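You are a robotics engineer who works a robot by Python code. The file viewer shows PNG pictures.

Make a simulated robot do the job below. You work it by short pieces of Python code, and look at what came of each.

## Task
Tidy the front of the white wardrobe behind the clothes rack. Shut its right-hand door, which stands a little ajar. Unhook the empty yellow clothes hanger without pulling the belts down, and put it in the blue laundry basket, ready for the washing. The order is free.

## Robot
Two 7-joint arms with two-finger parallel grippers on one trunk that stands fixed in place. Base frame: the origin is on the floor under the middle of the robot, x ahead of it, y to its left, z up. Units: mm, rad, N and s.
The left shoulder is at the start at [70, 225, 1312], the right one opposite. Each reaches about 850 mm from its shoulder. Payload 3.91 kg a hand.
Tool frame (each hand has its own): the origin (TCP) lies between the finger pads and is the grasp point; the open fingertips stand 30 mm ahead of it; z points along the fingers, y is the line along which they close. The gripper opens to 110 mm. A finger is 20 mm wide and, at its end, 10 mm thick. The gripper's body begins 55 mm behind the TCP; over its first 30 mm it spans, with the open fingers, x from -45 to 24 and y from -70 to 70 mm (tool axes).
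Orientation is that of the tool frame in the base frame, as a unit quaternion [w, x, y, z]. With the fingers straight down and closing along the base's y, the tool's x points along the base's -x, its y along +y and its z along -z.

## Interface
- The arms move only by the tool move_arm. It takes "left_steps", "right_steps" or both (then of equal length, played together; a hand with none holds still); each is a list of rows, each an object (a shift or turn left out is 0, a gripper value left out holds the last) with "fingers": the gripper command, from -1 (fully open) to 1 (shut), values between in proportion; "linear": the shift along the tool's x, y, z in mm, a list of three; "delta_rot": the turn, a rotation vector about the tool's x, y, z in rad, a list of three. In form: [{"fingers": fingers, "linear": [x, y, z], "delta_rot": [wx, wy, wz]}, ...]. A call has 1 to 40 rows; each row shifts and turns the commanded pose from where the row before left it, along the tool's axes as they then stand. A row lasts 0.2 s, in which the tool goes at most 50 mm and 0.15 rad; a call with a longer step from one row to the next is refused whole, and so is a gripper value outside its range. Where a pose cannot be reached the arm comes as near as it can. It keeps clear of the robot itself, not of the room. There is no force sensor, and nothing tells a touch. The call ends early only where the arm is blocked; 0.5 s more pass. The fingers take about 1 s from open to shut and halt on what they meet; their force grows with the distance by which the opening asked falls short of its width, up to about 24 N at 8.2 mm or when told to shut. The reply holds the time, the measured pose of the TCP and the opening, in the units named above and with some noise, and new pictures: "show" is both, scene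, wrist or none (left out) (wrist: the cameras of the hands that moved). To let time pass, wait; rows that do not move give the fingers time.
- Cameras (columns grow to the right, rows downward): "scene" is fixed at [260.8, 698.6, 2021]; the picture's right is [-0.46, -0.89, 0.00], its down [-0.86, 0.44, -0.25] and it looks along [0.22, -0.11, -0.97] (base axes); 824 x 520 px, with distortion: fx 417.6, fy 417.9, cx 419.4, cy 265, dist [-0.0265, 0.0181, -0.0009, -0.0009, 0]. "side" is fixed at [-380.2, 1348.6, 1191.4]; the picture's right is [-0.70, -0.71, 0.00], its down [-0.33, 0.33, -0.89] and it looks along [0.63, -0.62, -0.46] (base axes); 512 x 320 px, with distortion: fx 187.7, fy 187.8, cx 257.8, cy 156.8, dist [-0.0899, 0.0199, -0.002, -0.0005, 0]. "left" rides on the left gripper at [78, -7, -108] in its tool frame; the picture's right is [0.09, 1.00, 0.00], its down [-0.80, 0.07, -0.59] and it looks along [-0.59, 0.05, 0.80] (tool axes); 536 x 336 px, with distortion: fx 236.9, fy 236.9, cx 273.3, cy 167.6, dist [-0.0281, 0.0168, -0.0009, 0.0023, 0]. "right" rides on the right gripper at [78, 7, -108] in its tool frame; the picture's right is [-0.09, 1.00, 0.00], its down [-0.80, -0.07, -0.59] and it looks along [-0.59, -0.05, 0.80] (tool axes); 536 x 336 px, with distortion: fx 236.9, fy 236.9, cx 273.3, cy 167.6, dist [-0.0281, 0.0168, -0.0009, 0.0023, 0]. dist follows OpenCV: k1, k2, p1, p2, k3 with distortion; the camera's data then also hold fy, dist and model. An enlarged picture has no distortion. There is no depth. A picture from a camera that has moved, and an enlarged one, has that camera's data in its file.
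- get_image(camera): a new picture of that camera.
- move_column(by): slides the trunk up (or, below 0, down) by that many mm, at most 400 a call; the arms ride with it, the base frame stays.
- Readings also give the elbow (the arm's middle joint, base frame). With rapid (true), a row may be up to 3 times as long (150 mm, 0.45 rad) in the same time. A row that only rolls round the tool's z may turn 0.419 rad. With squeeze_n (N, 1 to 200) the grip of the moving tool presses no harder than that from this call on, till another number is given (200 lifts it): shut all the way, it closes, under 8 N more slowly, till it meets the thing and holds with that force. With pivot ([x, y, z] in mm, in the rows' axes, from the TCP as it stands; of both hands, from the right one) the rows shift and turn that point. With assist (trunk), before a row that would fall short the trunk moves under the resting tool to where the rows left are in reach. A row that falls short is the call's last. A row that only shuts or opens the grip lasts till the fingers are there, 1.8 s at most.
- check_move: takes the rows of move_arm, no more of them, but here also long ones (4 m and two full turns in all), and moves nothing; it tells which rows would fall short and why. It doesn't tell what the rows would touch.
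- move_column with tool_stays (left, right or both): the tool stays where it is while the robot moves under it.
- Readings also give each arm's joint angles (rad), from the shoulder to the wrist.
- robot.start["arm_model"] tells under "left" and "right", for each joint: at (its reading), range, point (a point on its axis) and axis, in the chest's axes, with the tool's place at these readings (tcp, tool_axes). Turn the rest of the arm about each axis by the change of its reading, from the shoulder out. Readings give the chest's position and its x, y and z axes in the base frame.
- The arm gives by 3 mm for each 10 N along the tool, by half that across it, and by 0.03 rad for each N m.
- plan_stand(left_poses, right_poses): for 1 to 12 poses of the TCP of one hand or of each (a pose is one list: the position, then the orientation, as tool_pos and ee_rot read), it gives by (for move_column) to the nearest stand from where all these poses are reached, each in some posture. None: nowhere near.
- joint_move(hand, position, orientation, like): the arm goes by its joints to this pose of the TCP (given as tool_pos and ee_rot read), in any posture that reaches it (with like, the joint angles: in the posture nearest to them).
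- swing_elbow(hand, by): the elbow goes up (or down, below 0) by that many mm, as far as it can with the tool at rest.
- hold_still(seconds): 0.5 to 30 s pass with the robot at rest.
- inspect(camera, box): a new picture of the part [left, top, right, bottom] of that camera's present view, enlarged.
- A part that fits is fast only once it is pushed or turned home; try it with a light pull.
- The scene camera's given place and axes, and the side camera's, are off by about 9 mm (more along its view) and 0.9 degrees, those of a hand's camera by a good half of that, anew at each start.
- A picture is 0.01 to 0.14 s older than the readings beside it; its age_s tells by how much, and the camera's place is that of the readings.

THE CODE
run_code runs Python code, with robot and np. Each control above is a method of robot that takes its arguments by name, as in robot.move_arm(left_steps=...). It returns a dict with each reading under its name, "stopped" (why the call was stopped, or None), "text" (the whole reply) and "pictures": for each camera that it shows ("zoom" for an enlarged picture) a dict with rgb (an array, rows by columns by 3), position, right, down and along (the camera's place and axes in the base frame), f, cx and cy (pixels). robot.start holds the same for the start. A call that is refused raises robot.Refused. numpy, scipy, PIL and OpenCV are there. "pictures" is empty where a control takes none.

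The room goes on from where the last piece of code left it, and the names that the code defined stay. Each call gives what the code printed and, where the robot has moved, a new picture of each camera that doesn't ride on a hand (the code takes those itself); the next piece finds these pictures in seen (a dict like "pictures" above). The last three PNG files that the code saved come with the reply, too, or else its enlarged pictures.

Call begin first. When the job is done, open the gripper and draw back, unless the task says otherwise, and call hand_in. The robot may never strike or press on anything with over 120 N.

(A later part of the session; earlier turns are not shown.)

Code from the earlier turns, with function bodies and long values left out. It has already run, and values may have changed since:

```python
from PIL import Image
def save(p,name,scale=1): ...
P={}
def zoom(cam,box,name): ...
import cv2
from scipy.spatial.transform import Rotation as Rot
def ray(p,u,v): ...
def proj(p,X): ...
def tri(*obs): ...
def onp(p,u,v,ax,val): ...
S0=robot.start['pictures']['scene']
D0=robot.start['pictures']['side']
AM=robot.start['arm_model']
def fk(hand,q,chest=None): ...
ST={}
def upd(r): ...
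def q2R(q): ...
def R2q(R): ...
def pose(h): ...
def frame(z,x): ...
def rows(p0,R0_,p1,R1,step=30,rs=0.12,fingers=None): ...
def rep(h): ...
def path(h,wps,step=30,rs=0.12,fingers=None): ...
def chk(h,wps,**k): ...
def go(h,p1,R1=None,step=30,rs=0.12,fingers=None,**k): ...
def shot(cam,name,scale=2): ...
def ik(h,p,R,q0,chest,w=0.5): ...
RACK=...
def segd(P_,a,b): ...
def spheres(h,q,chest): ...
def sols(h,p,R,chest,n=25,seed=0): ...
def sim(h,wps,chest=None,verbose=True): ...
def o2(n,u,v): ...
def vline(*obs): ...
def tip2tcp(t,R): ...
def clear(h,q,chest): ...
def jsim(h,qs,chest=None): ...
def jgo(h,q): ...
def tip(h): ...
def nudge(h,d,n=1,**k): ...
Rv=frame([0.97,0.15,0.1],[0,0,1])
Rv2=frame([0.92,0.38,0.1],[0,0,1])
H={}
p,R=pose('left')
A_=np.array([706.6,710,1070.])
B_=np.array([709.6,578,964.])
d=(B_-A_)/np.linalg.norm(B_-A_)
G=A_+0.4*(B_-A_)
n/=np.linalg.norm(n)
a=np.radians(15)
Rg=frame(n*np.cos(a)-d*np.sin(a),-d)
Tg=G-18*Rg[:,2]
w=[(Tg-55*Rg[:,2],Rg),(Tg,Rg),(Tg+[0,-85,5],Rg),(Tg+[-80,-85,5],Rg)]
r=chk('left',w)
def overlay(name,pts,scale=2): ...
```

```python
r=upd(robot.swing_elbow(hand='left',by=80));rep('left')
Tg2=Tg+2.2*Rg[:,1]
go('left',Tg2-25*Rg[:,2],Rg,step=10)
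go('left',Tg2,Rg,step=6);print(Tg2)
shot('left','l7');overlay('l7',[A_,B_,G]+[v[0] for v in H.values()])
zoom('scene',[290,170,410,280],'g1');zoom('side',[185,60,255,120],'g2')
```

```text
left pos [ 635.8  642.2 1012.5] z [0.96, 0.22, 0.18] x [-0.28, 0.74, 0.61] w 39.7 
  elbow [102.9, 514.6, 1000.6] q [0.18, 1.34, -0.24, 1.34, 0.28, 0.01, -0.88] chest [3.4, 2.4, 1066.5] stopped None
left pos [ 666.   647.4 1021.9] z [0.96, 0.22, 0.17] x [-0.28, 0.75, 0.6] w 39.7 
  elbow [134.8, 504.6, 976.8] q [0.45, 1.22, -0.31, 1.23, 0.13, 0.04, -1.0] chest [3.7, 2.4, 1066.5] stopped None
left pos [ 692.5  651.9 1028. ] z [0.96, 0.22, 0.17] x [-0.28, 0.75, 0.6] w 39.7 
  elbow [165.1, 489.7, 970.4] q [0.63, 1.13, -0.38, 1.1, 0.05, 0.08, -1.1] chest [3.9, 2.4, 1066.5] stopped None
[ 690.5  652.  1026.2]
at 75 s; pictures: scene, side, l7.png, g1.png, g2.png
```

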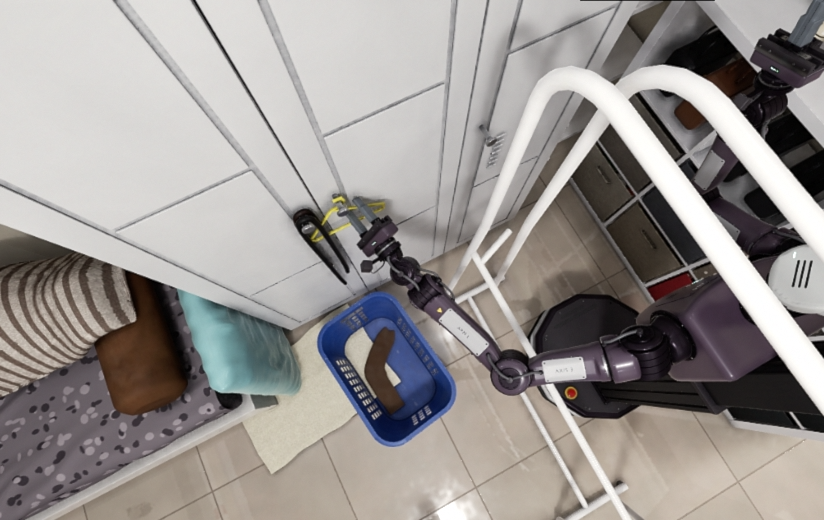

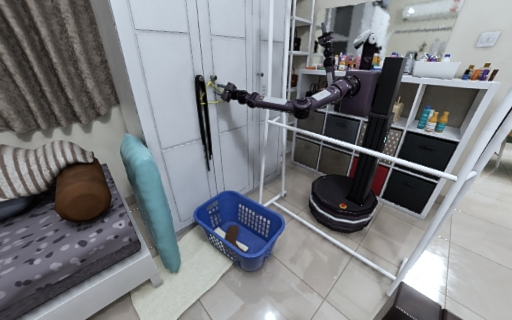

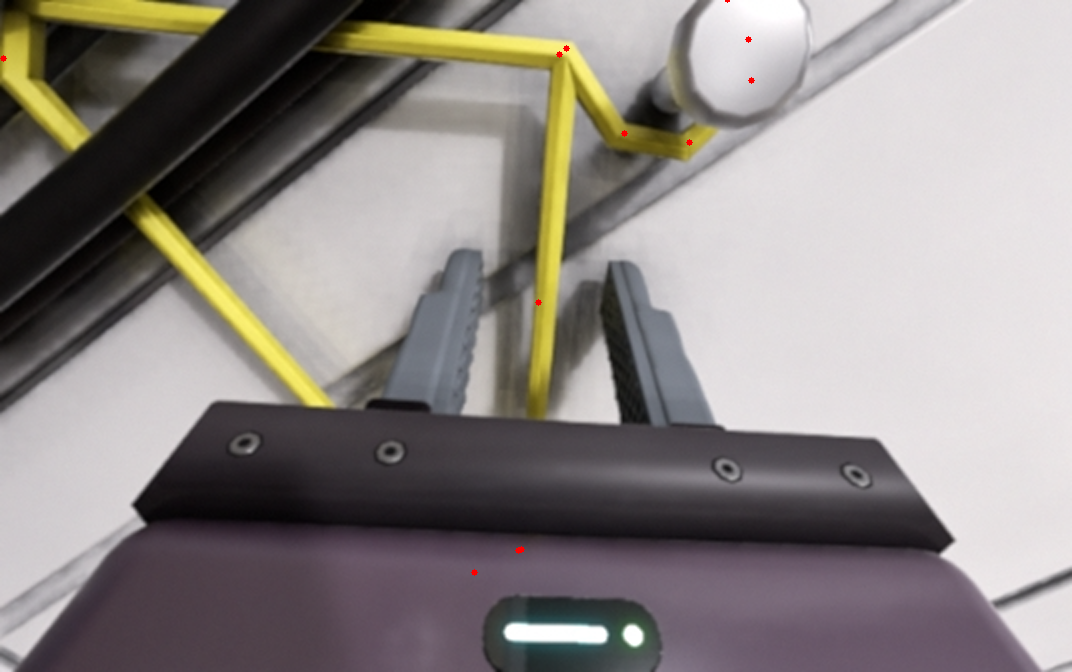

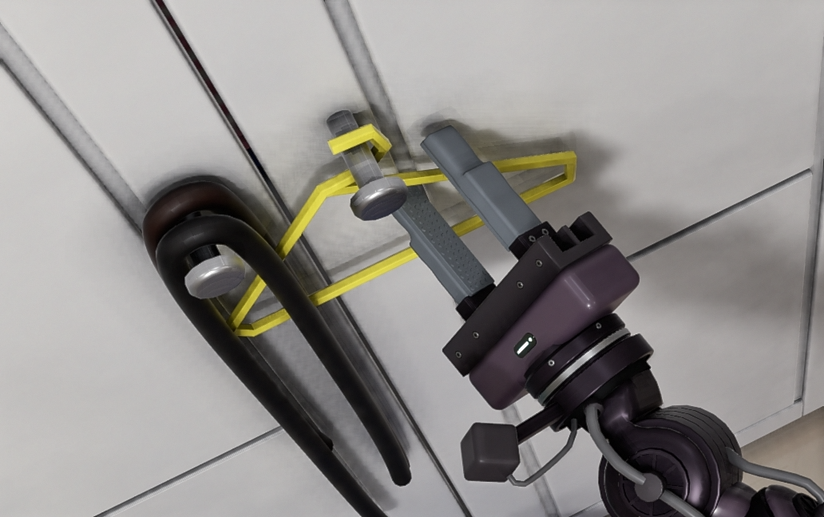

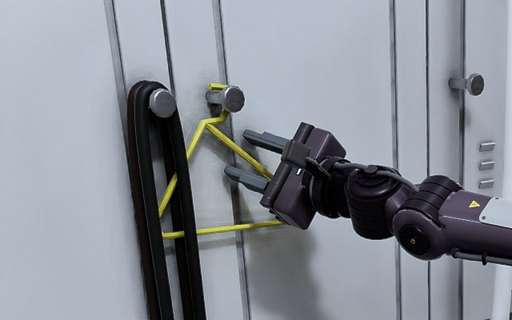

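```python
upd(robot.move_arm(left_steps=[{'fingers':0.55}]));upd(robot.move_arm(left_steps=[{'fingers':0.75}]))
upd(robot.move_arm(left_steps=[{'fingers':1},{},{}]));rep('left')
shot('left','l8');zoom('scene',[290,170,410,280],'g3');zoom('side',[185,60,255,120],'g4')
```

```text
left pos [ 692.6  651.1 1028. ] z [0.96, 0.22, 0.17] x [-0.27, 0.75, 0.6] w 7.3 
  elbow [165.1, 489.7, 970.4] q [0.64, 1.13, -0.38, 1.1, 0.05, 0.08, -1.1] chest [3.8, 2.4, 1066.5] stopped None
at 78 s; pictures: scene, side, l8.png, g3.png, g4.png
```

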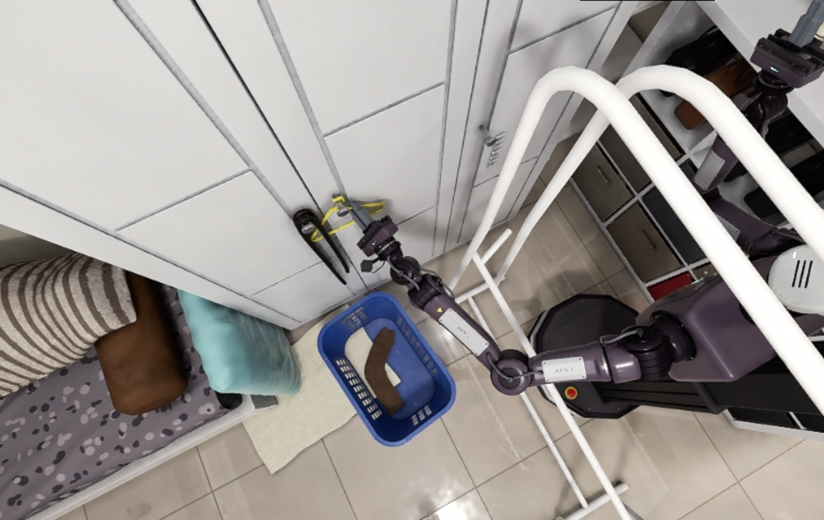

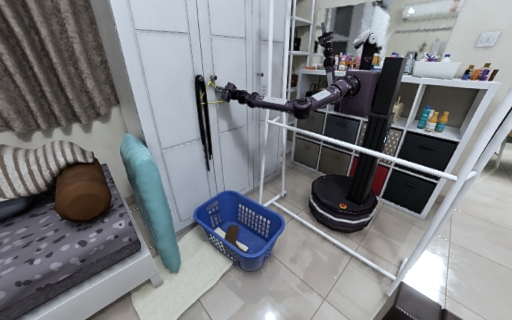

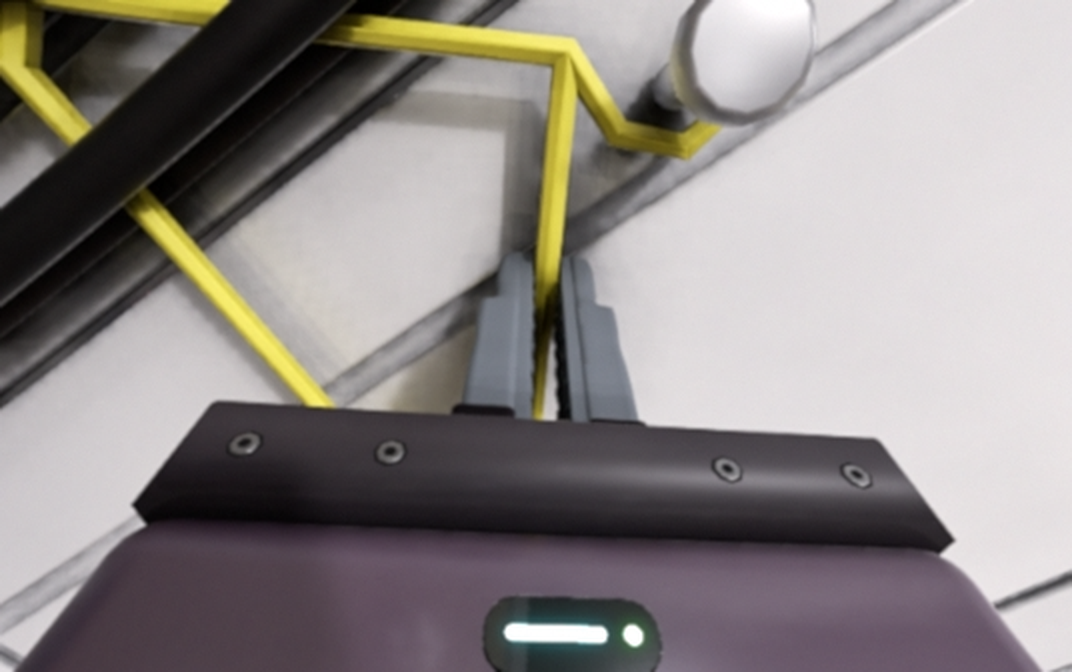

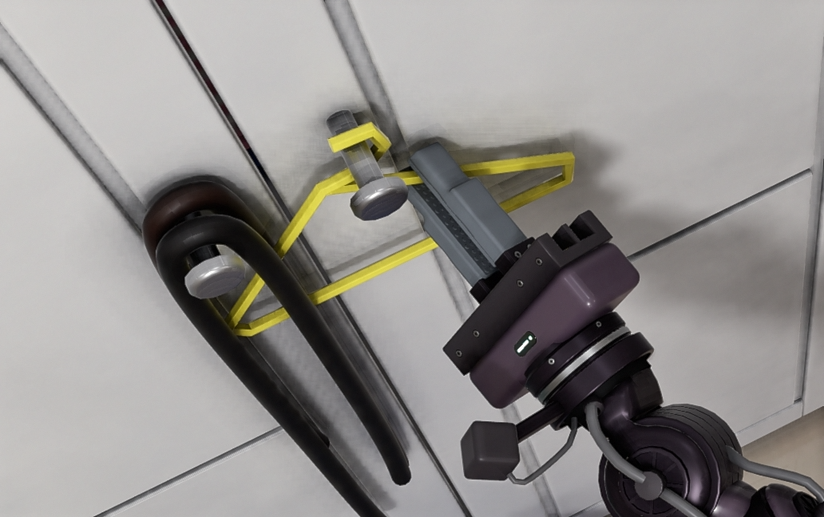

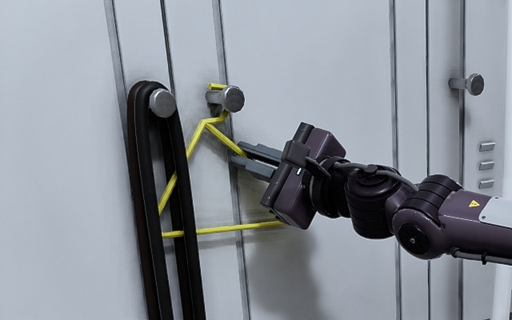

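```python
pG,RG=pose('left')
HPT={k:RG.T@(v[0]-pG) for k,v in H.items() if 'knob' not in k}
nudge('left',[-1,-2,4],2);rep('left')
nudge('left',[0,-30,0],8);rep('left')
shot('left','l9');zoom('scene',[290,170,410,280],'g3');zoom('side',[185,60,255,120],'g4')
```

```text
left pos [ 689.8  650.  1030.6] z [0.96, 0.22, 0.17] x [-0.27, 0.75, 0.6] w 7.3 
  elbow [159.1, 492.7, 969.0] q [0.63, 1.14, -0.38, 1.12, 0.05, 0.07, -1.09] chest [3.8, 2.4, 1066.5] stopped None
left pos [ 690.1  620.1 1031. ] z [0.96, 0.22, 0.17] x [-0.28, 0.75, 0.6] w 7.3 
  elbow [157.1, 492.9, 970.1] q [0.56, 1.15, -0.36, 1.23, 0.09, -0.02, -1.07] chest [3.7, 2.3, 1066.5] stopped None
at 81 s; pictures: scene, side, l9.png, g3.png, g4.png
```

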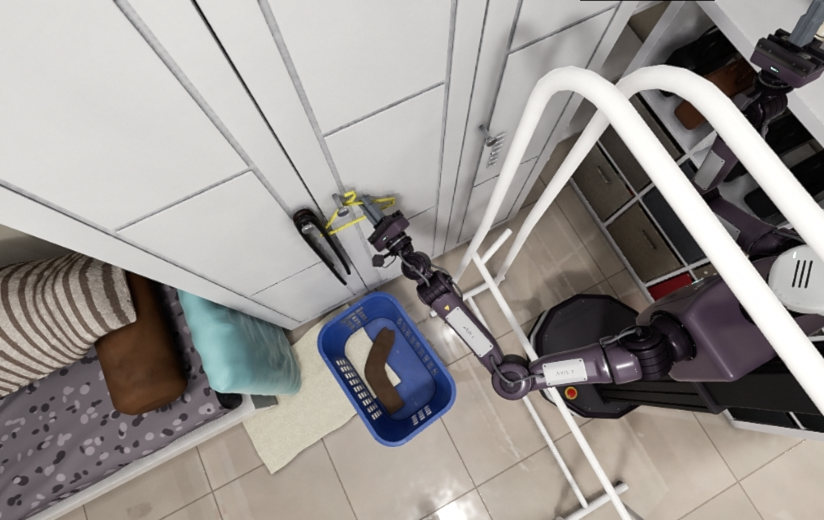

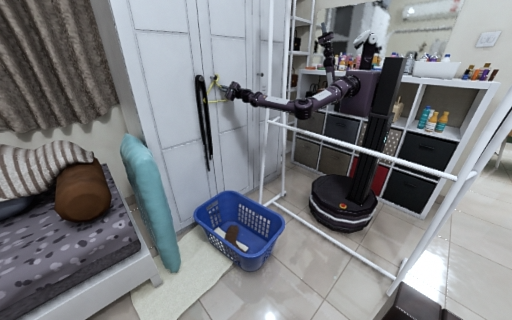

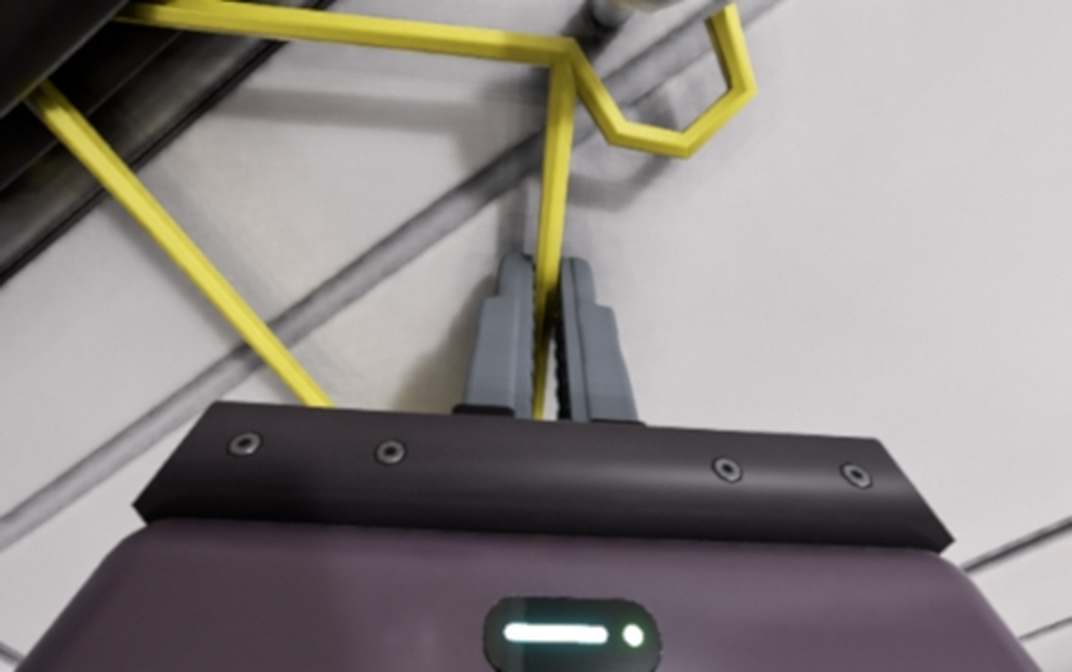

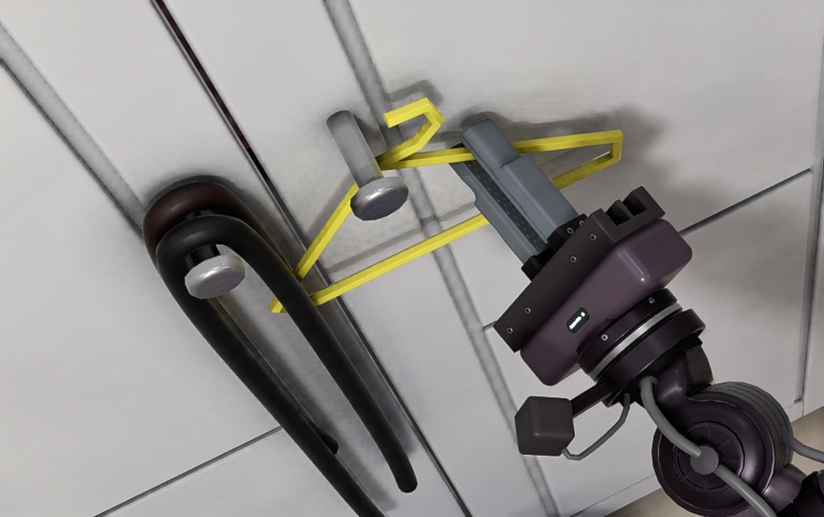

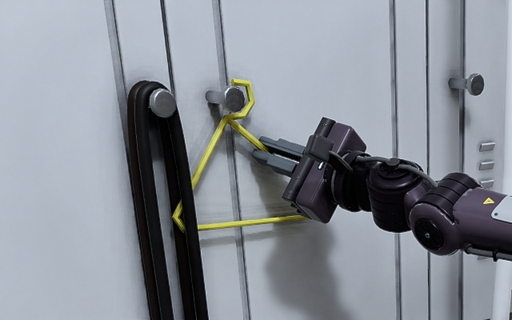

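```python
nudge('left',[0,-45,0],11);rep('left');print(clear('left',ST['left_joint angles'],ST['chest position']))
zoom('scene',[290,170,410,280],'g3');zoom('side',[185,60,255,120],'g4')
```

```text
left pos [ 690.7  574.1 1029.3] z [0.96, 0.22, 0.17] x [-0.28, 0.75, 0.6] w 7.3 
  elbow [148.8, 497.5, 965.8] q [0.5, 1.16, -0.36, 1.38, 0.15, -0.14, -1.08] chest [3.8, 2.2, 1066.5] stopped None
{'rack': (83, 'wr'), 'ward': (62, 'body')}
at 84 s; pictures: scene, side, g3.png, g4.png
```

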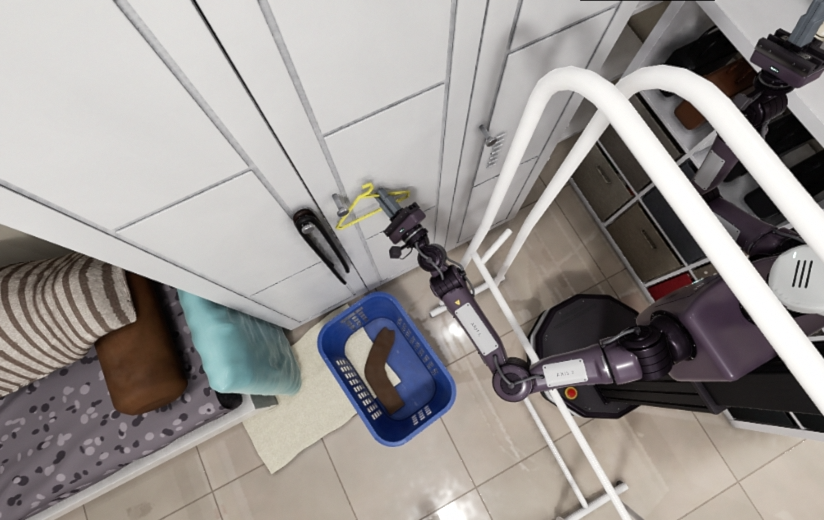

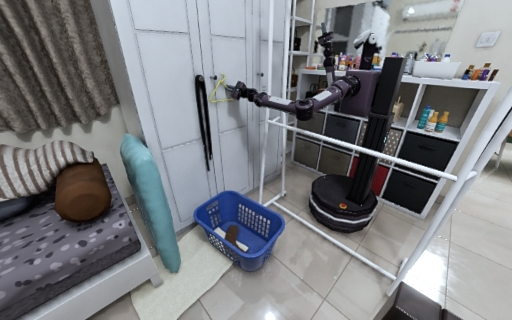

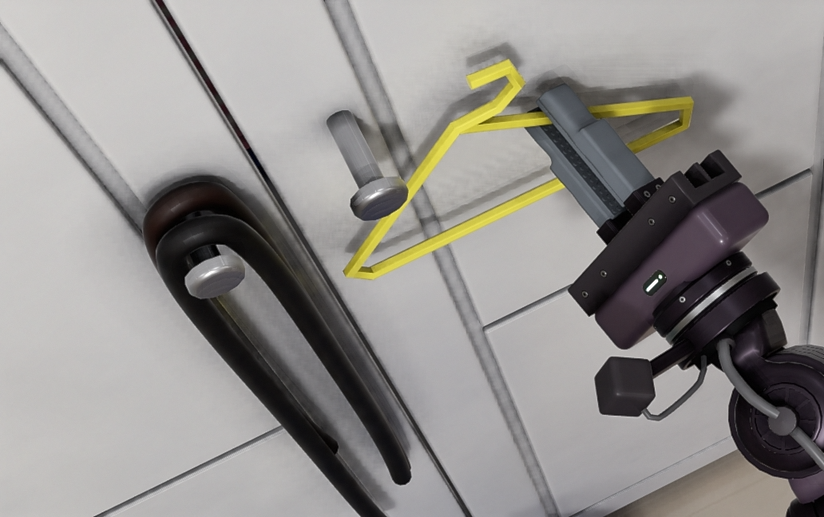

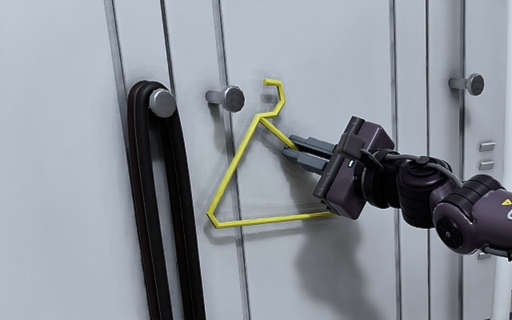

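```python
nudge('left',[-40,0,0],5);nudge('left',[-70,15,10],5);rep('left')
shot('left','l10')
rim_uv=[(385,62),(340,82),(290,118),(240,153),(220,195),(235,235),(300,340),(365,440),(400,470),(440,468),(510,420),(570,368),(587,325),(572,280),(500,190),(425,80)]
for zr in (260,280):
    print(zr,[onp(P['c2'],u,v,2,zr)[:2].round().tolist() for u,v in rim_uv])
rim_s=[(215,53),(170,78),(135,100),(131,122),(180,165),(255,218),(285,218),(330,178),(356,140),(345,115),(290,85)]
for zr in (260,280):
    print('side',zr,[onp(P['s3'],u,v,2,zr)[:2].round().tolist() for u,v in rim_s])
print('estop',tri((S0,571,393),(D0,344,205)))
print('base',[onp(S0,u,v,2,230)[:2].round().tolist() for u,v in [(528,335),(545,308),(580,294),(612,297),(535,372),(570,408),(610,418)]])
print('lower rail',tri((S0,470,297),(D0,271,202)))
```

```text
left pos [ 579.5  588.4 1041.9] z [0.96, 0.22, 0.17] x [-0.28, 0.75, 0.6] w 7.3 
  elbow [83.4, 512.8, 1162.4] q [0.02, 1.91, -0.62, 1.69, 0.72, -0.35, -0.42] chest [4.6, 1.2, 1072.3] stopped None
260 [[630.0, 698.0], [633.0, 775.0], [618.0, 869.0], [604.0, 961.0], [559.0, 1014.0], [494.0, 1018.0], [310.0, 995.0], [140.0, 969.0], [80.0, 942.0], [55.0, 889.0], [67.0, 768.0], [90.0, 656.0], [132.0, 605.0], [200.0, 594.0], [369.0, 628.0], [575.0, 655.0]]
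280 [[625.0, 698.0], [629.0, 774.0], [614.0, 867.0], [600.0, 958.0], [556.0, 1011.0], [491.0, 1015.0], [309.0, 991.0], [141.0, 966.0], [82.0, 939.0], [58.0, 887.0], [69.0, 768.0], [92.0, 657.0], [134.0, 606.0], [201.0, 595.0], [368.0, 629.0], [571.0, 655.0]]
side 260 [[631.0, 683.0], [629.0, 849.0], [619.0, 967.0], [552.0, 1014.0], [346.0, 998.0], [119.0, 959.0], [74.0, 914.0], [72.0, 771.0], [98.0, 641.0], [172.0, 595.0], [358.0, 618.0]]
side 280 [[609.0, 697.0], [608.0, 859.0], [597.0, 975.0], [532.0, 1022.0], [330.0, 1005.0], [108.0, 967.0], [65.0, 923.0], [62.0, 784.0], [88.0, 656.0], [160.0, 611.0], [342.0, 633.0]]
estop (array([-99.1, 189.3, 260.7]), array([2.2, 2.2]))
base [[183.0, 218.0], [249.0, 93.0], [230.0, -76.0], [154.0, -194.0], [38.0, 271.0], [-152.0, 217.0], [-261.0, 92.0]]
lower rail (array([467.1, 326.3,  29.4]), array([9., 9.]))
at 87 s; pictures: scene, side, l10.png
```

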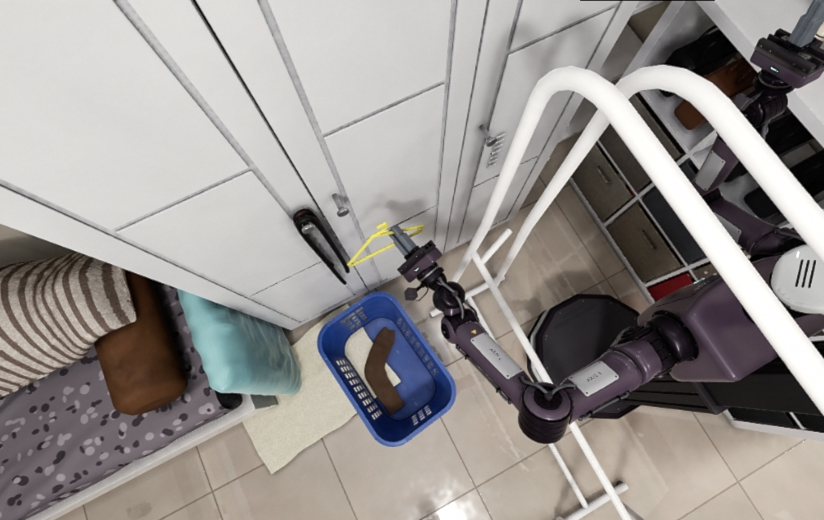

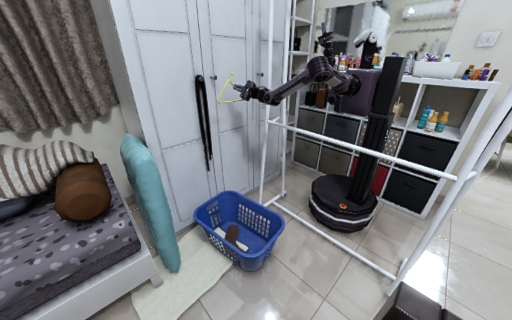

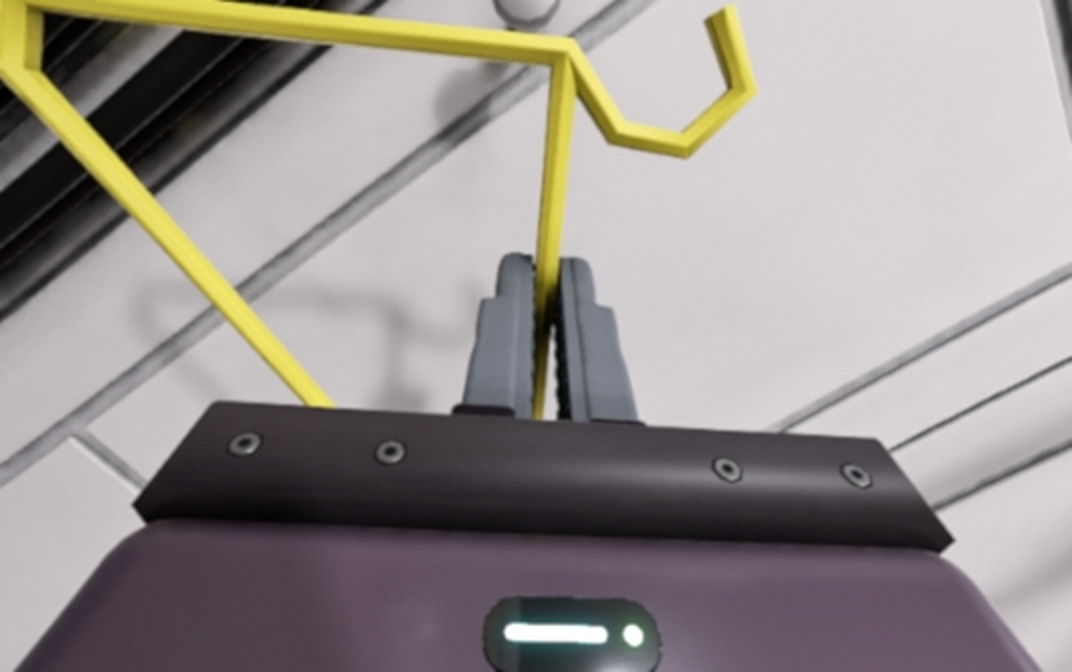

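```python
def brief(h='left'):
    print(np.array(ST[h+'_tool_pos']),'el',np.array(ST[h+'_elbow']),np.round(ST[h+'_joint angles'],2).tolist(),'zs',ST['chest position'][2],'t',ST['clock'],ST['stopped'] or '')
upd(robot.move_column(by=40));brief()
upd(robot.swing_elbow(hand='left',by=-170));brief()
for i in range(4):
    nudge('left',[-14,3,2],1);brief()
nudge('left',[56,-12,-8],4);brief()
nudge('left',[-56,12,8],4);brief()
```

```text
[ 580.7  589.5 1080.3] el [  85.3  510.6 1202.5] [0.02, 1.92, -0.62, 1.69, 0.72, -0.35, -0.42] zs 1110.0 t 87.7 
[ 580.4  589.5 1080.8] el [  38.2  518.5 1061. ] [2.32, 1.82, -2.4, 1.73, 0.28, -0.16, -0.87] zs 1112.1 t 91.6 
[ 566.4  591.9 1083.9] el [  22.   514.2 1058.4] [2.25, 1.86, -2.31, 1.76, 0.26, -0.15, -0.88] zs 1112.6 t 92.4 
[ 551.6  594.1 1084.9] el [   9.6  511.3 1053.5] [2.17, 1.9, -2.24, 1.79, 0.25, -0.13, -0.88] zs 1113.1 t 93.2 
[ 536.5  596.8 1088.3] el [  -5.4  508.1 1049.6] [2.15, 1.96, -2.18, 1.83, 0.22, -0.11, -0.9] zs 1114.3 t 93.9 
[ 523.9  601.  1089.6] el [ -17.4  503.7 1047.4] [2.13, 2.0, -2.14, 1.85, 0.18, -0.09, -0.91] zs 1112.3 t 94.8 
[ 578.3  589.3 1082.2] el [  41.1  522.2 1087.8] [2.01, 1.76, -2.17, 1.73, 0.35, -0.18, -0.8] zs 1111.9 t 96.0 
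[ 523.6  601.4 1088.7] el [ -15.7  507.9 1066.2] [1.96, 1.96, -2.04, 1.85, 0.26, -0.1, -0.85] zs 1112.0 t 97.3
at 97 s; pictures: scene, side
```

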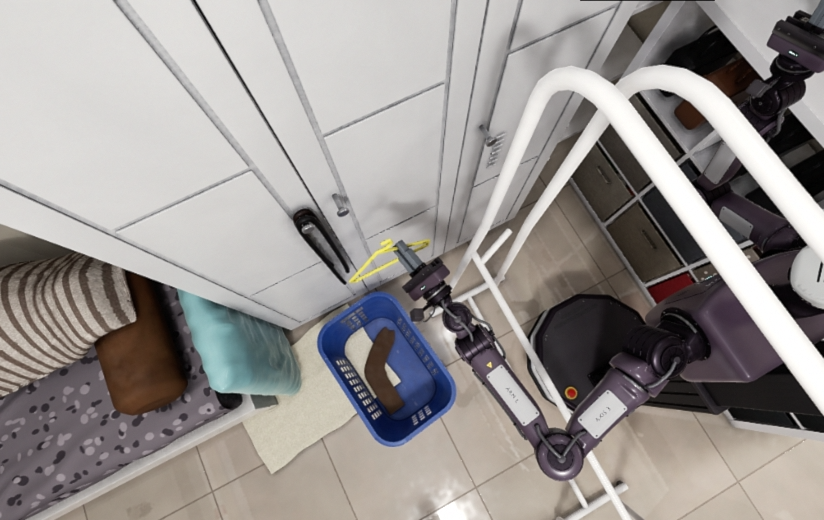

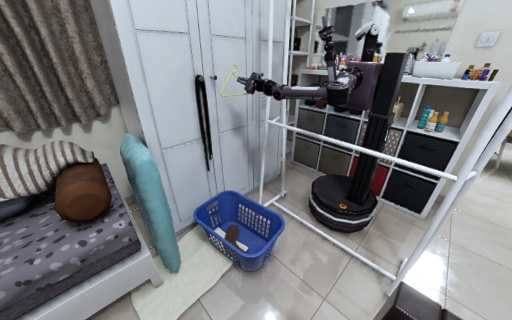

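```python
RIM=[(625,690,270),(612,965,270),(545,1015,270),(110,962,270),(62,900,270),(90,650,270),(165,597,270),(570,655,270)]
RIMS=[(RIM[i],RIM[(i+1)%8]) for i in range(8)]
HP=np.array(list(HPT.values()));print({k:v for k,v in HPT.items()})
hp=[HPT[k] for k in('Rtop','Rbot','Lbot','Ltop','apex','h2','h3','tip')]
HP=np.array(hp+[(hp[0]+hp[4])/2,(hp[1]+hp[2])/2,(hp[3]+hp[4])/2])
RACK2=RACK+[([480,325,30],[-570,325,30]),([490,100,25],[490,530,25])]
def clear(h,q,chest):
    S,N=spheres(h,q,chest);o={}
    if h=='left' and HOLD:
        t,T,_,_=fk(h,q,chest);S=np.r_[S,np.c_[t+HP@T.T,np.full(len(HP),5)]];N=N+['hanger']*len(HP)
    def put(k,d):o[k]=(int(d.min()),N[d.argmin()])
    put('rack',np.min([segd(S[:,:3],a,b) for a,b in RACK2],0)-S[:,3]-16)
    put('ward',672-S[:,0]-S[:,3])
    if h=='right':
        put('shelf',np.hypot(np.maximum(S[:,1]+455,0),np.maximum(S[:,2]-1085,0))-S[:,3])
    else:
        put('rim',np.min([segd(S[:,:3],a,b) for a,b in RIMS],0)-S[:,3]-12)
        put('base',np.hypot(np.maximum(np.hypot(S[:,0],S[:,1])-290,0),np.maximum(S[:,2]-255,0))-S[:,3])
        put('floor',S[:,2]-S[:,3])
        Sr,_=spheres('right',ST['right_joint angles'],chest)
        put('rarm',(np.linalg.norm(S[:,None,:3]-Sr[None,:,:3],axis=2)-Sr[None,:,3]).min(1)-S[:,3])
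    return o
HOLD=True
nudge('left',[30,0,0],2);brief()
upd(robot.swing_elbow(hand='left',by=130));brief()
p,R=pose('left')
qb,e=ik('left',p,R,np.array([0,1.15,0,1.75,0.1,-0.2,-1.1]),ST['chest position']);print(e)
jsim('left',[ST['left_joint angles'],qb])
```

```text
{'apex': array([66.9, -2.2, 33.7]), 'h1': array([49. , 15.7, 27.4]), 'h2': array([48.2, 33.8, 26.8]), 'h3': array([64. , 47.9, 32.6]), 'tip': array([80.8, 36.9, 36. ]), 'Rtop': array([-97.3,  -3.2, -10.1]), 'Rbot': array([-103.8,  -20.7,  -16.9]), 'Ltop': array([  68.3, -133.5,   29.6]), 'Lbot': array([  54.8, -132.4,   16.9])}
[ 553.7  600.4 1089.2] el [  10.6  518.4 1079.9] [1.97, 1.86, -2.08, 1.78, 0.3, -0.14, -0.81] zs 1111.2 t 98.1 
[ 554.2  600.4 1089. ] el [  58.2  510.5 1206.6] [0.28, 1.93, -0.87, 1.74, 0.72, -0.29, -0.44] zs 1111.6 t 101.1 
0.0015226832771286494
[-0.33, 0.98, 0.66, 1.76, -0.12, -0.11, -1.18] tcp [ 554.2  600.4 1089. ] z [0.96, 0.22, 0.17] el [ 33.9 482.3 957.8] 
    box [ 549.8  488.1 1080. ] [ 631.   600.4 1097.9] {'rack': (35, 'hand'), 'ward': (2, 'hanger'), 'rim': (621, 'elbow'), 'base': (653, 'elbow'), 'floor': (882, 'elbow'), 'rarm': (330, 'upper')}
at 101 s; pictures: scene, side
```

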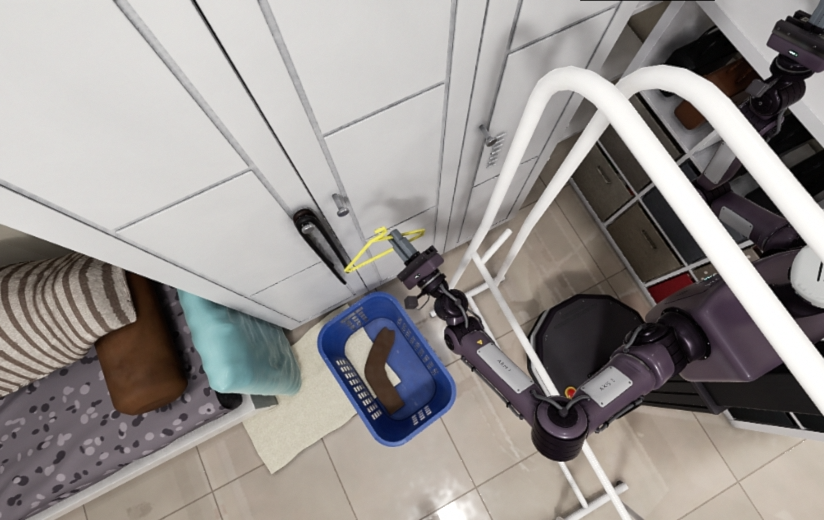

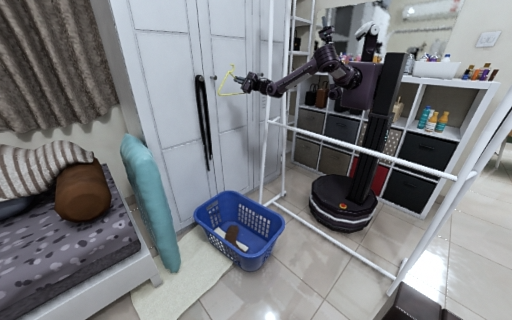

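```python
fl=[onp(P['c2'],u,v,2,10) for u,v in [(395,128),(350,145),(297,187),(290,220),(395,395),(435,407),(520,360),(534,315),(430,150)]]
print(np.array(fl))
print('sock',[onp(P['c2'],u,v,2,20)[:2] for u,v in [(405,165),(375,260),(385,310),(430,375)]])
print('cloth',[onp(P['c2'],u,v,2,15)[:2] for u,v in [(340,153),(441,302),(370,348),(292,215)]])
CEN=np.array([345,805.]);FLO=[(CEN[0]+(x-CEN[0])*0.83,CEN[1]+(y-CEN[1])*0.78,10) for x,y,z in RIM]
WALL=[]
for s in (0.25,0.5,0.75,1.0):
    ring=[np.array(a)*(1-s)+np.array(b)*s for a,b in zip(RIM,FLO)];WALL+=[(ring[i],ring[(i+1)%8]) for i in range(8)]
RIMS=RIMS[:8]+WALL
from scipy.optimize import minimize
rg=np.array(AM['left']['range'])
def cl_f(q,zs):
    chest=[4,1,zs];S,N=spheres('left',q,chest);t,T,_,_=fk('left',q,chest);hp=t+HP@T.T
    S=np.r_[S,np.c_[hp,np.full(len(HP),5)]]
    drim=(np.min([segd(S[:,:3],a,b) for a,b in RIMS],0)-S[:,3]-12).min()
    return drim,hp,t,T
def cost(x):
    q,zs=x[:7],x[7]*300;drim,hp,t,T=cl_f(q,zs)
    return -min(drim,60)+0.01*np.sum((hp[:,2]-55)**2)+0.001*np.sum((hp[:,:2].mean(0)-[290,790])**2)+30*np.sum(np.maximum(0,0.7-q[3])**2)*10
best=[]
for x0 in ([0.5,1.3,-1.0,0.8,-0.5,0.5,-1.0,1.75],[1.2,1.1,-2.2,0.8,0,0,-0.5,1.75],[0.3,1.2,-1.5,0.8,0,0.5,1.0,1.75]):
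    s=minimize(cost,x0,bounds=[(a+.15,b-.15) for a,b in rg]+[(525/300,700/300)],method='L-BFGS-B',options={'maxiter':60})
    drim,hp,t,T=cl_f(s.x[:7],s.x[7]*300)
    print(round(s.fun,1),np.round(s.x[:7],2).tolist(),'zs',round(s.x[7]*300),'rim',round(drim),'tcp',t,'z',np.round(T[:,2],2).tolist(),'x',np.round(T[:,0],2).tolist(),'hz',hp[:,2].min().round(),hp[:,2].max().round(),'hc',hp.mean(0),'el',fk('left',s.x[:7],[4,1,s.x[7]*300])[2][[3,5]])
```

```text
[[566.5 734.4  10. ]
 [576.1 818.6  10. ]
 [552.4 933.1  10. ]
 [506.3 967.9  10. ]
 [163.1 932.   10. ]
 [115.2 880.7  10. ]
 [116.3 719.2  10. ]
 [170.1 663.9  10. ]
 [503.1 696.5  10. ]]
sock [array([498.5, 747.2]), array([376.6, 864.8]), array([294.3, 885.8]), array([165.1, 864.6])]
cloth [array([570.7, 840.1]), array([262.2, 795.4]), array([250.3, 935.9]), array([511.9, 960.5])]
-34.0 [0.39, 1.34, -1.12, 0.72, -0.61, 0.32, -1.13] zs 554 rim 35 tcp [304.8 762.8  69.2] z [0.22, 0.16, -0.96] x [0.59, 0.76, 0.26] hz 49.0 58.0 hc [297.1 798.4  55.3] el [[111.  513.8 478.6]
 [263.5 732.1 252. ]]
42.1 [1.1, 0.97, -2.42, 1.06, -0.25, 0.06, -0.4] zs 677 rim 15 tcp [379.1 543.4  65.5] z [0.14, 0.13, -0.98] x [0.7, 0.69, 0.19] hz 45.0 63.0 hc [374.5 579.6  51.7] el [[225.2 465.6 582.9]
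 [353.3 519.6 252.2]]
55.8 [2.51, 1.86, 2.09, 0.64, 0.1, 0.93, 2.85] zs 601 rim 60 tcp [-47.8 702.5  66.6] z [-0.03, -0.24, -0.97] x [-0.2, -0.95, 0.24] hz 50.0 66.0 hc [-23.6 674.2  54.9] el [[ 18.4 508.3 512.6]
 [-42.2 748.4 250.9]]
at 101 s; pictures: none, as the robot has not moved
```

```python
Rf=frame([0.22,0.16,-0.96],[0.59,0.76,0.26])
upd(robot.move_column(by=130));brief()
zs=ST['chest position'][2]
w=[([500,660,1130],frame([0.8,0.25,-0.5],[0.3,0.75,0.6])),([400,680,zs-310],Rf)]
qa=sim('left',w);r=chk('left',w)
for q0 in ([0.1,1.8,-0.6,1.2,-0.7,0.1,-1.0],[0.1,1.3,-0.4,1.2,-0.9,0.0,-1.3],[0.1,1.5,-0.5,1.2,-0.9,0.0,-1.3]):
    q,e=ik('left',np.array(w[1][0]),Rf,np.array(q0),ST['chest position']);print(e,np.round(q,2).tolist(),fk('left',q,ST['chest position'])[2][3])
```

```text
[ 554.6  601.1 1218. ] el [  60.4  512.9 1335.2] [0.28, 1.93, -0.87, 1.74, 0.72, -0.29, -0.44] zs 1241.8 t 103.2 
  sim [ 500.  660. 1130.] err 0.0 [0.08, 2.23, -0.8, 1.68, 0.13, 0.04, -0.23] el [  70.4  472.7 1415.6] {'rack': (135, 'body'), 'ward': (97, 'hanger'), 'rim': (772, 'hanger'), 'base': (919, 'hanger'), 'floor': (1053, 'hanger'), 'rarm': (330, 'upper')}
  sim [400.  680.  931.8] err 0.0 [-0.58, 2.19, -0.54, 1.42, -0.22, 0.42, -0.28] el [ 175.7  477.6 1371.8] {'rack': (135, 'body'), 'ward': (97, 'hanger'), 'rim': (628, 'hanger'), 'base': (769, 'hanger'), 'floor': (906, 'hanger'), 'rarm': (330, 'upper')}
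every row is in reach
0.0021382623237506727 [0.12, 1.65, -0.43, 1.29, -1.04, 0.06, -0.92] [  87.8  526.8 1259. ]
0.006355795248197725 [-0.22, 1.39, 0.28, 1.21, -1.29, -0.24, -1.13] [  79.9  523.3 1191.4]
0.001144391714595951 [0.18, 1.64, -0.47, 1.29, -1.05, 0.05, -0.93] [  87.1  527.  1256.2]
at 103 s; pictures: scene, side
```

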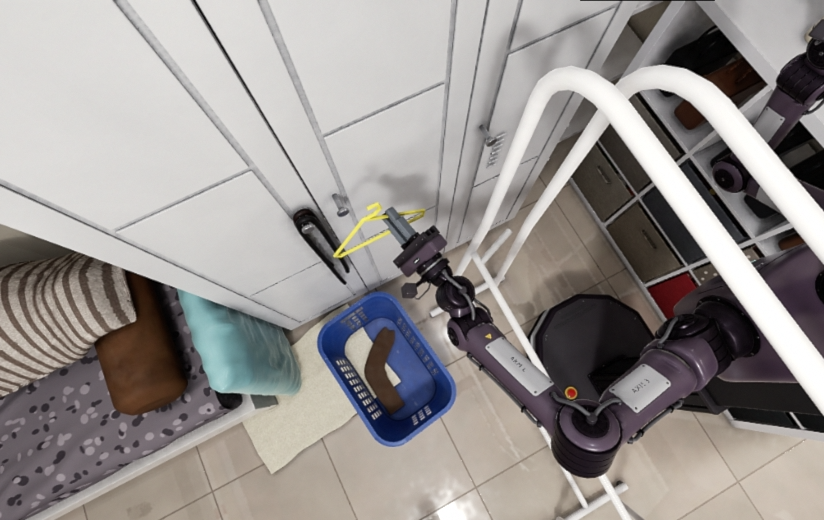

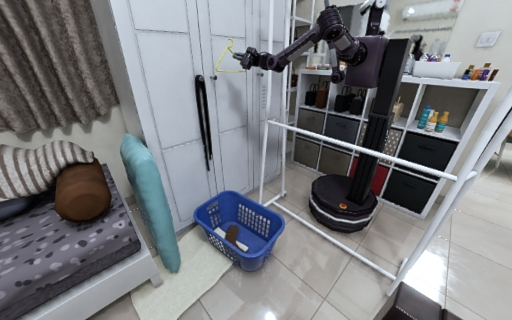

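```python
go('left',*w[0],step=25,rs=0.1);go('left',*w[1],step=25,rs=0.1)
zs=ST['chest position'][2]
upd(robot.swing_elbow(hand='left',by=float(zs+50-ST['left_elbow'][2])));brief()
shot('left','l11')
p,R=pose('left')
qb,e=ik('left',p,R,np.array([-0.1,1.3,0.2,1.2,-1.3,-0.25,-1.15]),ST['chest position']);print(e)
jsim('left',[ST['left_joint angles'],qb])
```

```text
left pos [ 499.1  659.4 1131.1] z [0.82, 0.26, -0.51] x [0.19, 0.72, 0.67] w 7.3 
  elbow [68.9, 469.2, 1417.8] q [0.11, 2.24, -0.82, 1.7, 0.13, 0.04, -0.23] chest [4.8, 2.3, 1242.2] stopped None
left pos [400.2 681.  931.4] z [0.22, 0.16, -0.96] x [0.59, 0.76, 0.26] w 7.3 
  elbow [167.7, 478.8, 1370.4] q [-0.53, 2.16, -0.54, 1.43, -0.26, 0.41, -0.32] chest [4.6, 2.3, 1242.2] stopped None
[402.5 681.6 932.3] el [  95.4  517.2 1291.6] [-0.16, 1.77, -0.32, 1.32, -0.88, 0.18, -0.8] zs 1246.0 t 109.2 
0.00039176008020462577
[-0.14, 1.36, 0.24, 1.18, -1.3, -0.28, -1.17] tcp [402.5 681.6 932.3] z [0.22, 0.16, -0.96] el [  82.8  521.5 1184.9] 
    box [401.3 679.7 932.3] [418.5 681.8 938.1] {'rack': (208, 'body'), 'ward': (163, 'hanger'), 'rim': (629, 'hanger'), 'base': (771, 'hanger'), 'floor': (906, 'hanger'), 'rarm': (330, 'upper')}
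at 109 s; pictures: scene, side, l11.png
```

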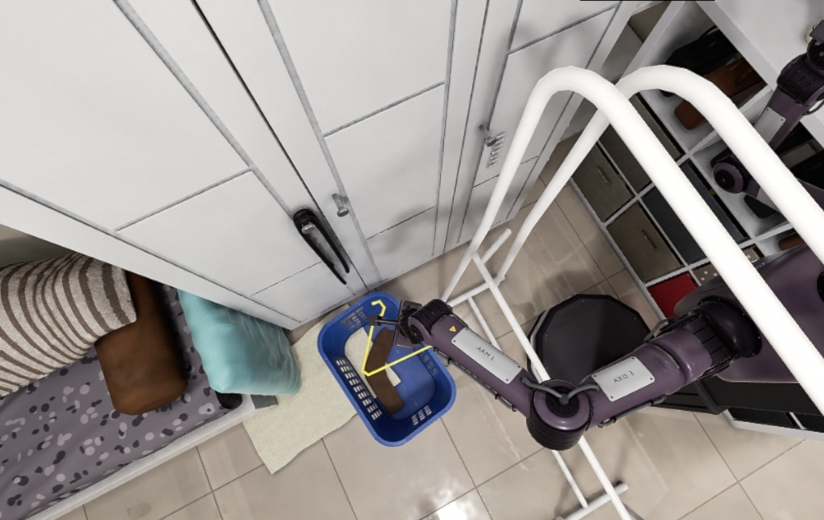

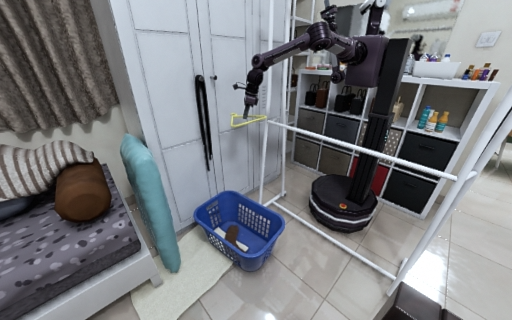

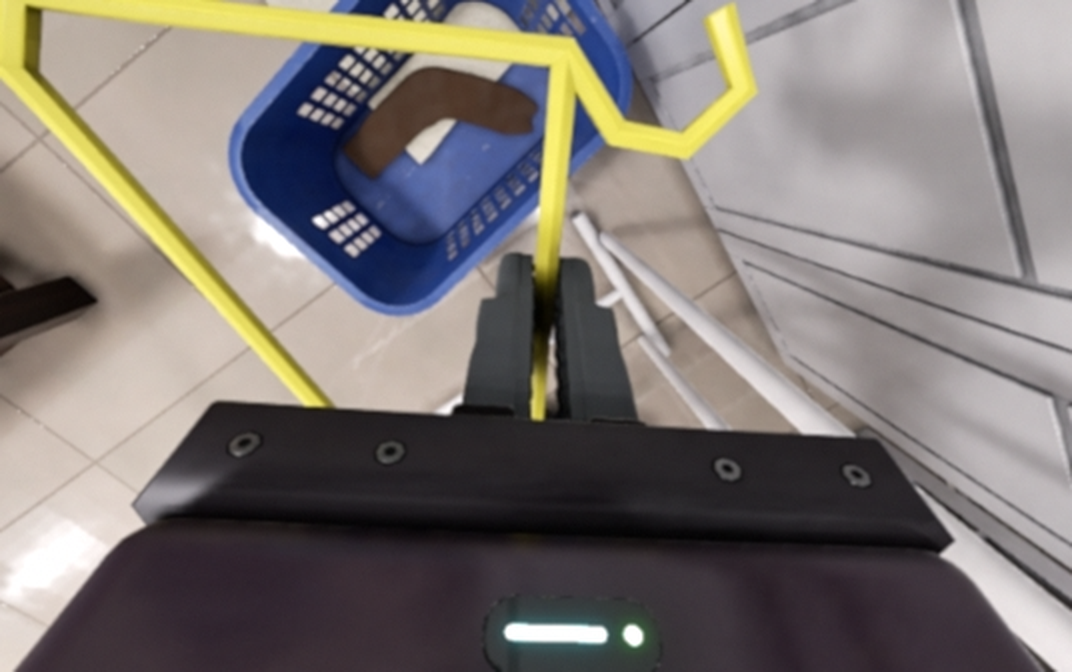

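```python
r=upd(robot.joint_move(hand='left',position=[float(a) for a in p],orientation=R2q(R),like=[float(a) for a in qb]));brief()
class Sim:
    def __init__(s):
        s.q=np.array(ST['left_joint angles']);s.zs=ST['chest position'][2];s.p,s.R=pose('left')
    def ch(s):return [4,1,s.zs]
    def note(s):
        for k,v in clear('left',s.q,s.ch()).items():
            if k not in s.w or v[0]<s.w[k][0]:s.w[k]=v
    def out(s,n,em=0):
        print(n,'zs %d'%s.zs,'p',s.p.round(),'err %.0f'%em,np.round(s.q,2).tolist(),'el',fk('left',s.q,s.ch())[2][3].round(),{k:v for k,v in s.w.items() if v[0]<120})
    def move(s,p1,R1=None):
        s.w={};R1=s.R if R1 is None else R1;p1=np.array(p1,float);rv=Rot.from_matrix(s.R.T@R1).as_rotvec()
        n=max(1,int(max(np.linalg.norm(p1-s.p)/30,np.linalg.norm(rv)/.12)));em=0
        for t in np.linspace(0,1,n+1)[1:]:
            s.q,e=ik('left',s.p+(p1-s.p)*t,s.R@Rot.from_rotvec(rv*t).as_matrix(),s.q,s.ch(),w=2);em=max(em,e);s.note()
        s.p,s.R=p1,R1;s.out('move',em)
    def col(s,z):
        s.w={};n=max(1,int(abs(z-s.zs)/30));d=(z-s.zs)/n
        for i in range(n):s.zs+=d;s.p=s.p+[0,0,d];s.note()
        s.out('col')
    def swing(s,by):
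        s.w={};z0=fk('left',s.q,s.ch())[2][3][2];zl=z0
        for i in range(120):
            t,T,pts,ax=fk('left',s.q,s.ch());J=np.r_[np.cross(ax,t-pts).T,300*ax.T];nv=np.linalg.svd(J)[2][-1]
            dz=fk('left',s.q+nv*0.01,s.ch())[2][3][2]-pts[3][2];nv*=np.sign(dz*by)
            q,e=ik('left',s.p,s.R,s.q+nv*0.06,s.ch(),w=2);z=fk('left',q,s.ch())[2][3][2]
            if e>1 or (z-zl)*np.sign(by)<0.05:break
            s.q=q;zl=z;s.note()
            if abs(z-z0)>=abs(by):break
        s.out('swing')
s=Sim();s.col(1340)
s.move([330,620,940]);s.swing(-150)
s.move([310,450,940]);s.swing(-60)
s.move([310,300,940]);s.swing(-60)
s.move([310,130,940]);s.swing(-60)
s.col(740)
s.move([300,400,340]);s.move([300,700,340]);s.move([305,763,340]);s.swing(100)
```

```text
[402.7 683.  931.4] el [  76.2  521.3 1184.4] [-0.19, 1.37, 0.3, 1.2, -1.31, -0.27, -1.16] zs 1245.5 t 111.4 
col zs 1340 p [ 403.  683. 1026.] err 0 [-0.19, 1.37, 0.3, 1.2, -1.31, -0.27, -1.16] el [  79.  521. 1283.] {}
move zs 1340 p [330. 620. 940.] err 0 [-0.61, 1.0, 0.67, 1.52, -1.22, -0.5, -1.22] el [  -3.  485. 1207.] {}
swing zs 1340 p [330. 620. 940.] err 0 [-0.26, 0.71, 0.82, 1.45, -1.45, -0.86, -1.45] el [  27.  432. 1126.] {}
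move zs 1340 p [310. 450. 940.] err 0 [-0.58, 0.7, 0.59, 2.04, -1.45, -0.84, -0.85] el [ -36.  428. 1145.] {'rack': (113, 'hanger')}
swing zs 1340 p [310. 450. 940.] err 0 [-0.58, 0.7, 0.59, 2.04, -1.45, -0.84, -0.85] el [ -36.  428. 1145.] {}
move zs 1340 p [310. 300. 940.] err 0 [-0.09, 1.12, -0.36, 2.27, -1.45, -0.9, 0.02] el [  77.  493. 1203.] {'rack': (80, 'hanger')}
swing zs 1340 p [310. 300. 940.] err 0 [-0.09, 1.12, -0.36, 2.27, -1.45, -0.9, 0.02] el [  77.  493. 1203.] {}
move zs 1340 p [310. 130. 940.] err 0 [1.4, 0.47, -2.0, 2.18, -1.45, -0.61, 1.11] el [ 341.  345. 1287.] {'rack': (67, 'elbow')}
swing zs 1340 p [310. 130. 940.] err 0 [1.4, 0.47, -2.0, 2.18, -1.45, -0.61, 1.11] el [ 341.  345. 1287.] {}
col zs 740 p [310. 130. 340.] err 0 [1.4, 0.47, -2.0, 2.18, -1.45, -0.61, 1.11] el [341. 345. 687.] {'rack': (-49, 'elbow'), 'base': (63, 'hanger')}
move zs 740 p [300. 400. 340.] err 0 [1.53, 1.73, -2.16, 2.23, -0.88, -0.59, -0.34] el [ 40. 525. 730.] {'rack': (-20, 'upper'), 'rim': (66, 'hanger'), 'base': (63, 'hanger')}
move zs 740 p [300. 700. 340.] err 0 [1.54, 1.77, -2.07, 1.34, -0.78, 0.06, -1.04] el [ 29. 523. 732.] {'rack': (-21, 'upper'), 'rim': (32, 'hanger')}
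move zs 740 p [305. 763. 340.] err 0 [1.49, 1.6, -2.14, 1.0, -0.71, 0.29, -1.08] el [ 77. 526. 729.] {'rack': (-21, 'upper'), 'rim': (55, 'hanger')}
swing zs 740 p [305. 763. 340.] err 0 [-0.96, 1.95, -0.54, 1.1, 0.14, 0.46, -0.27] el [164. 508. 786.] {'rack': (-44, 'upper'), 'rim': (72, 'hanger')}
at 111 s; pictures: scene, side
```

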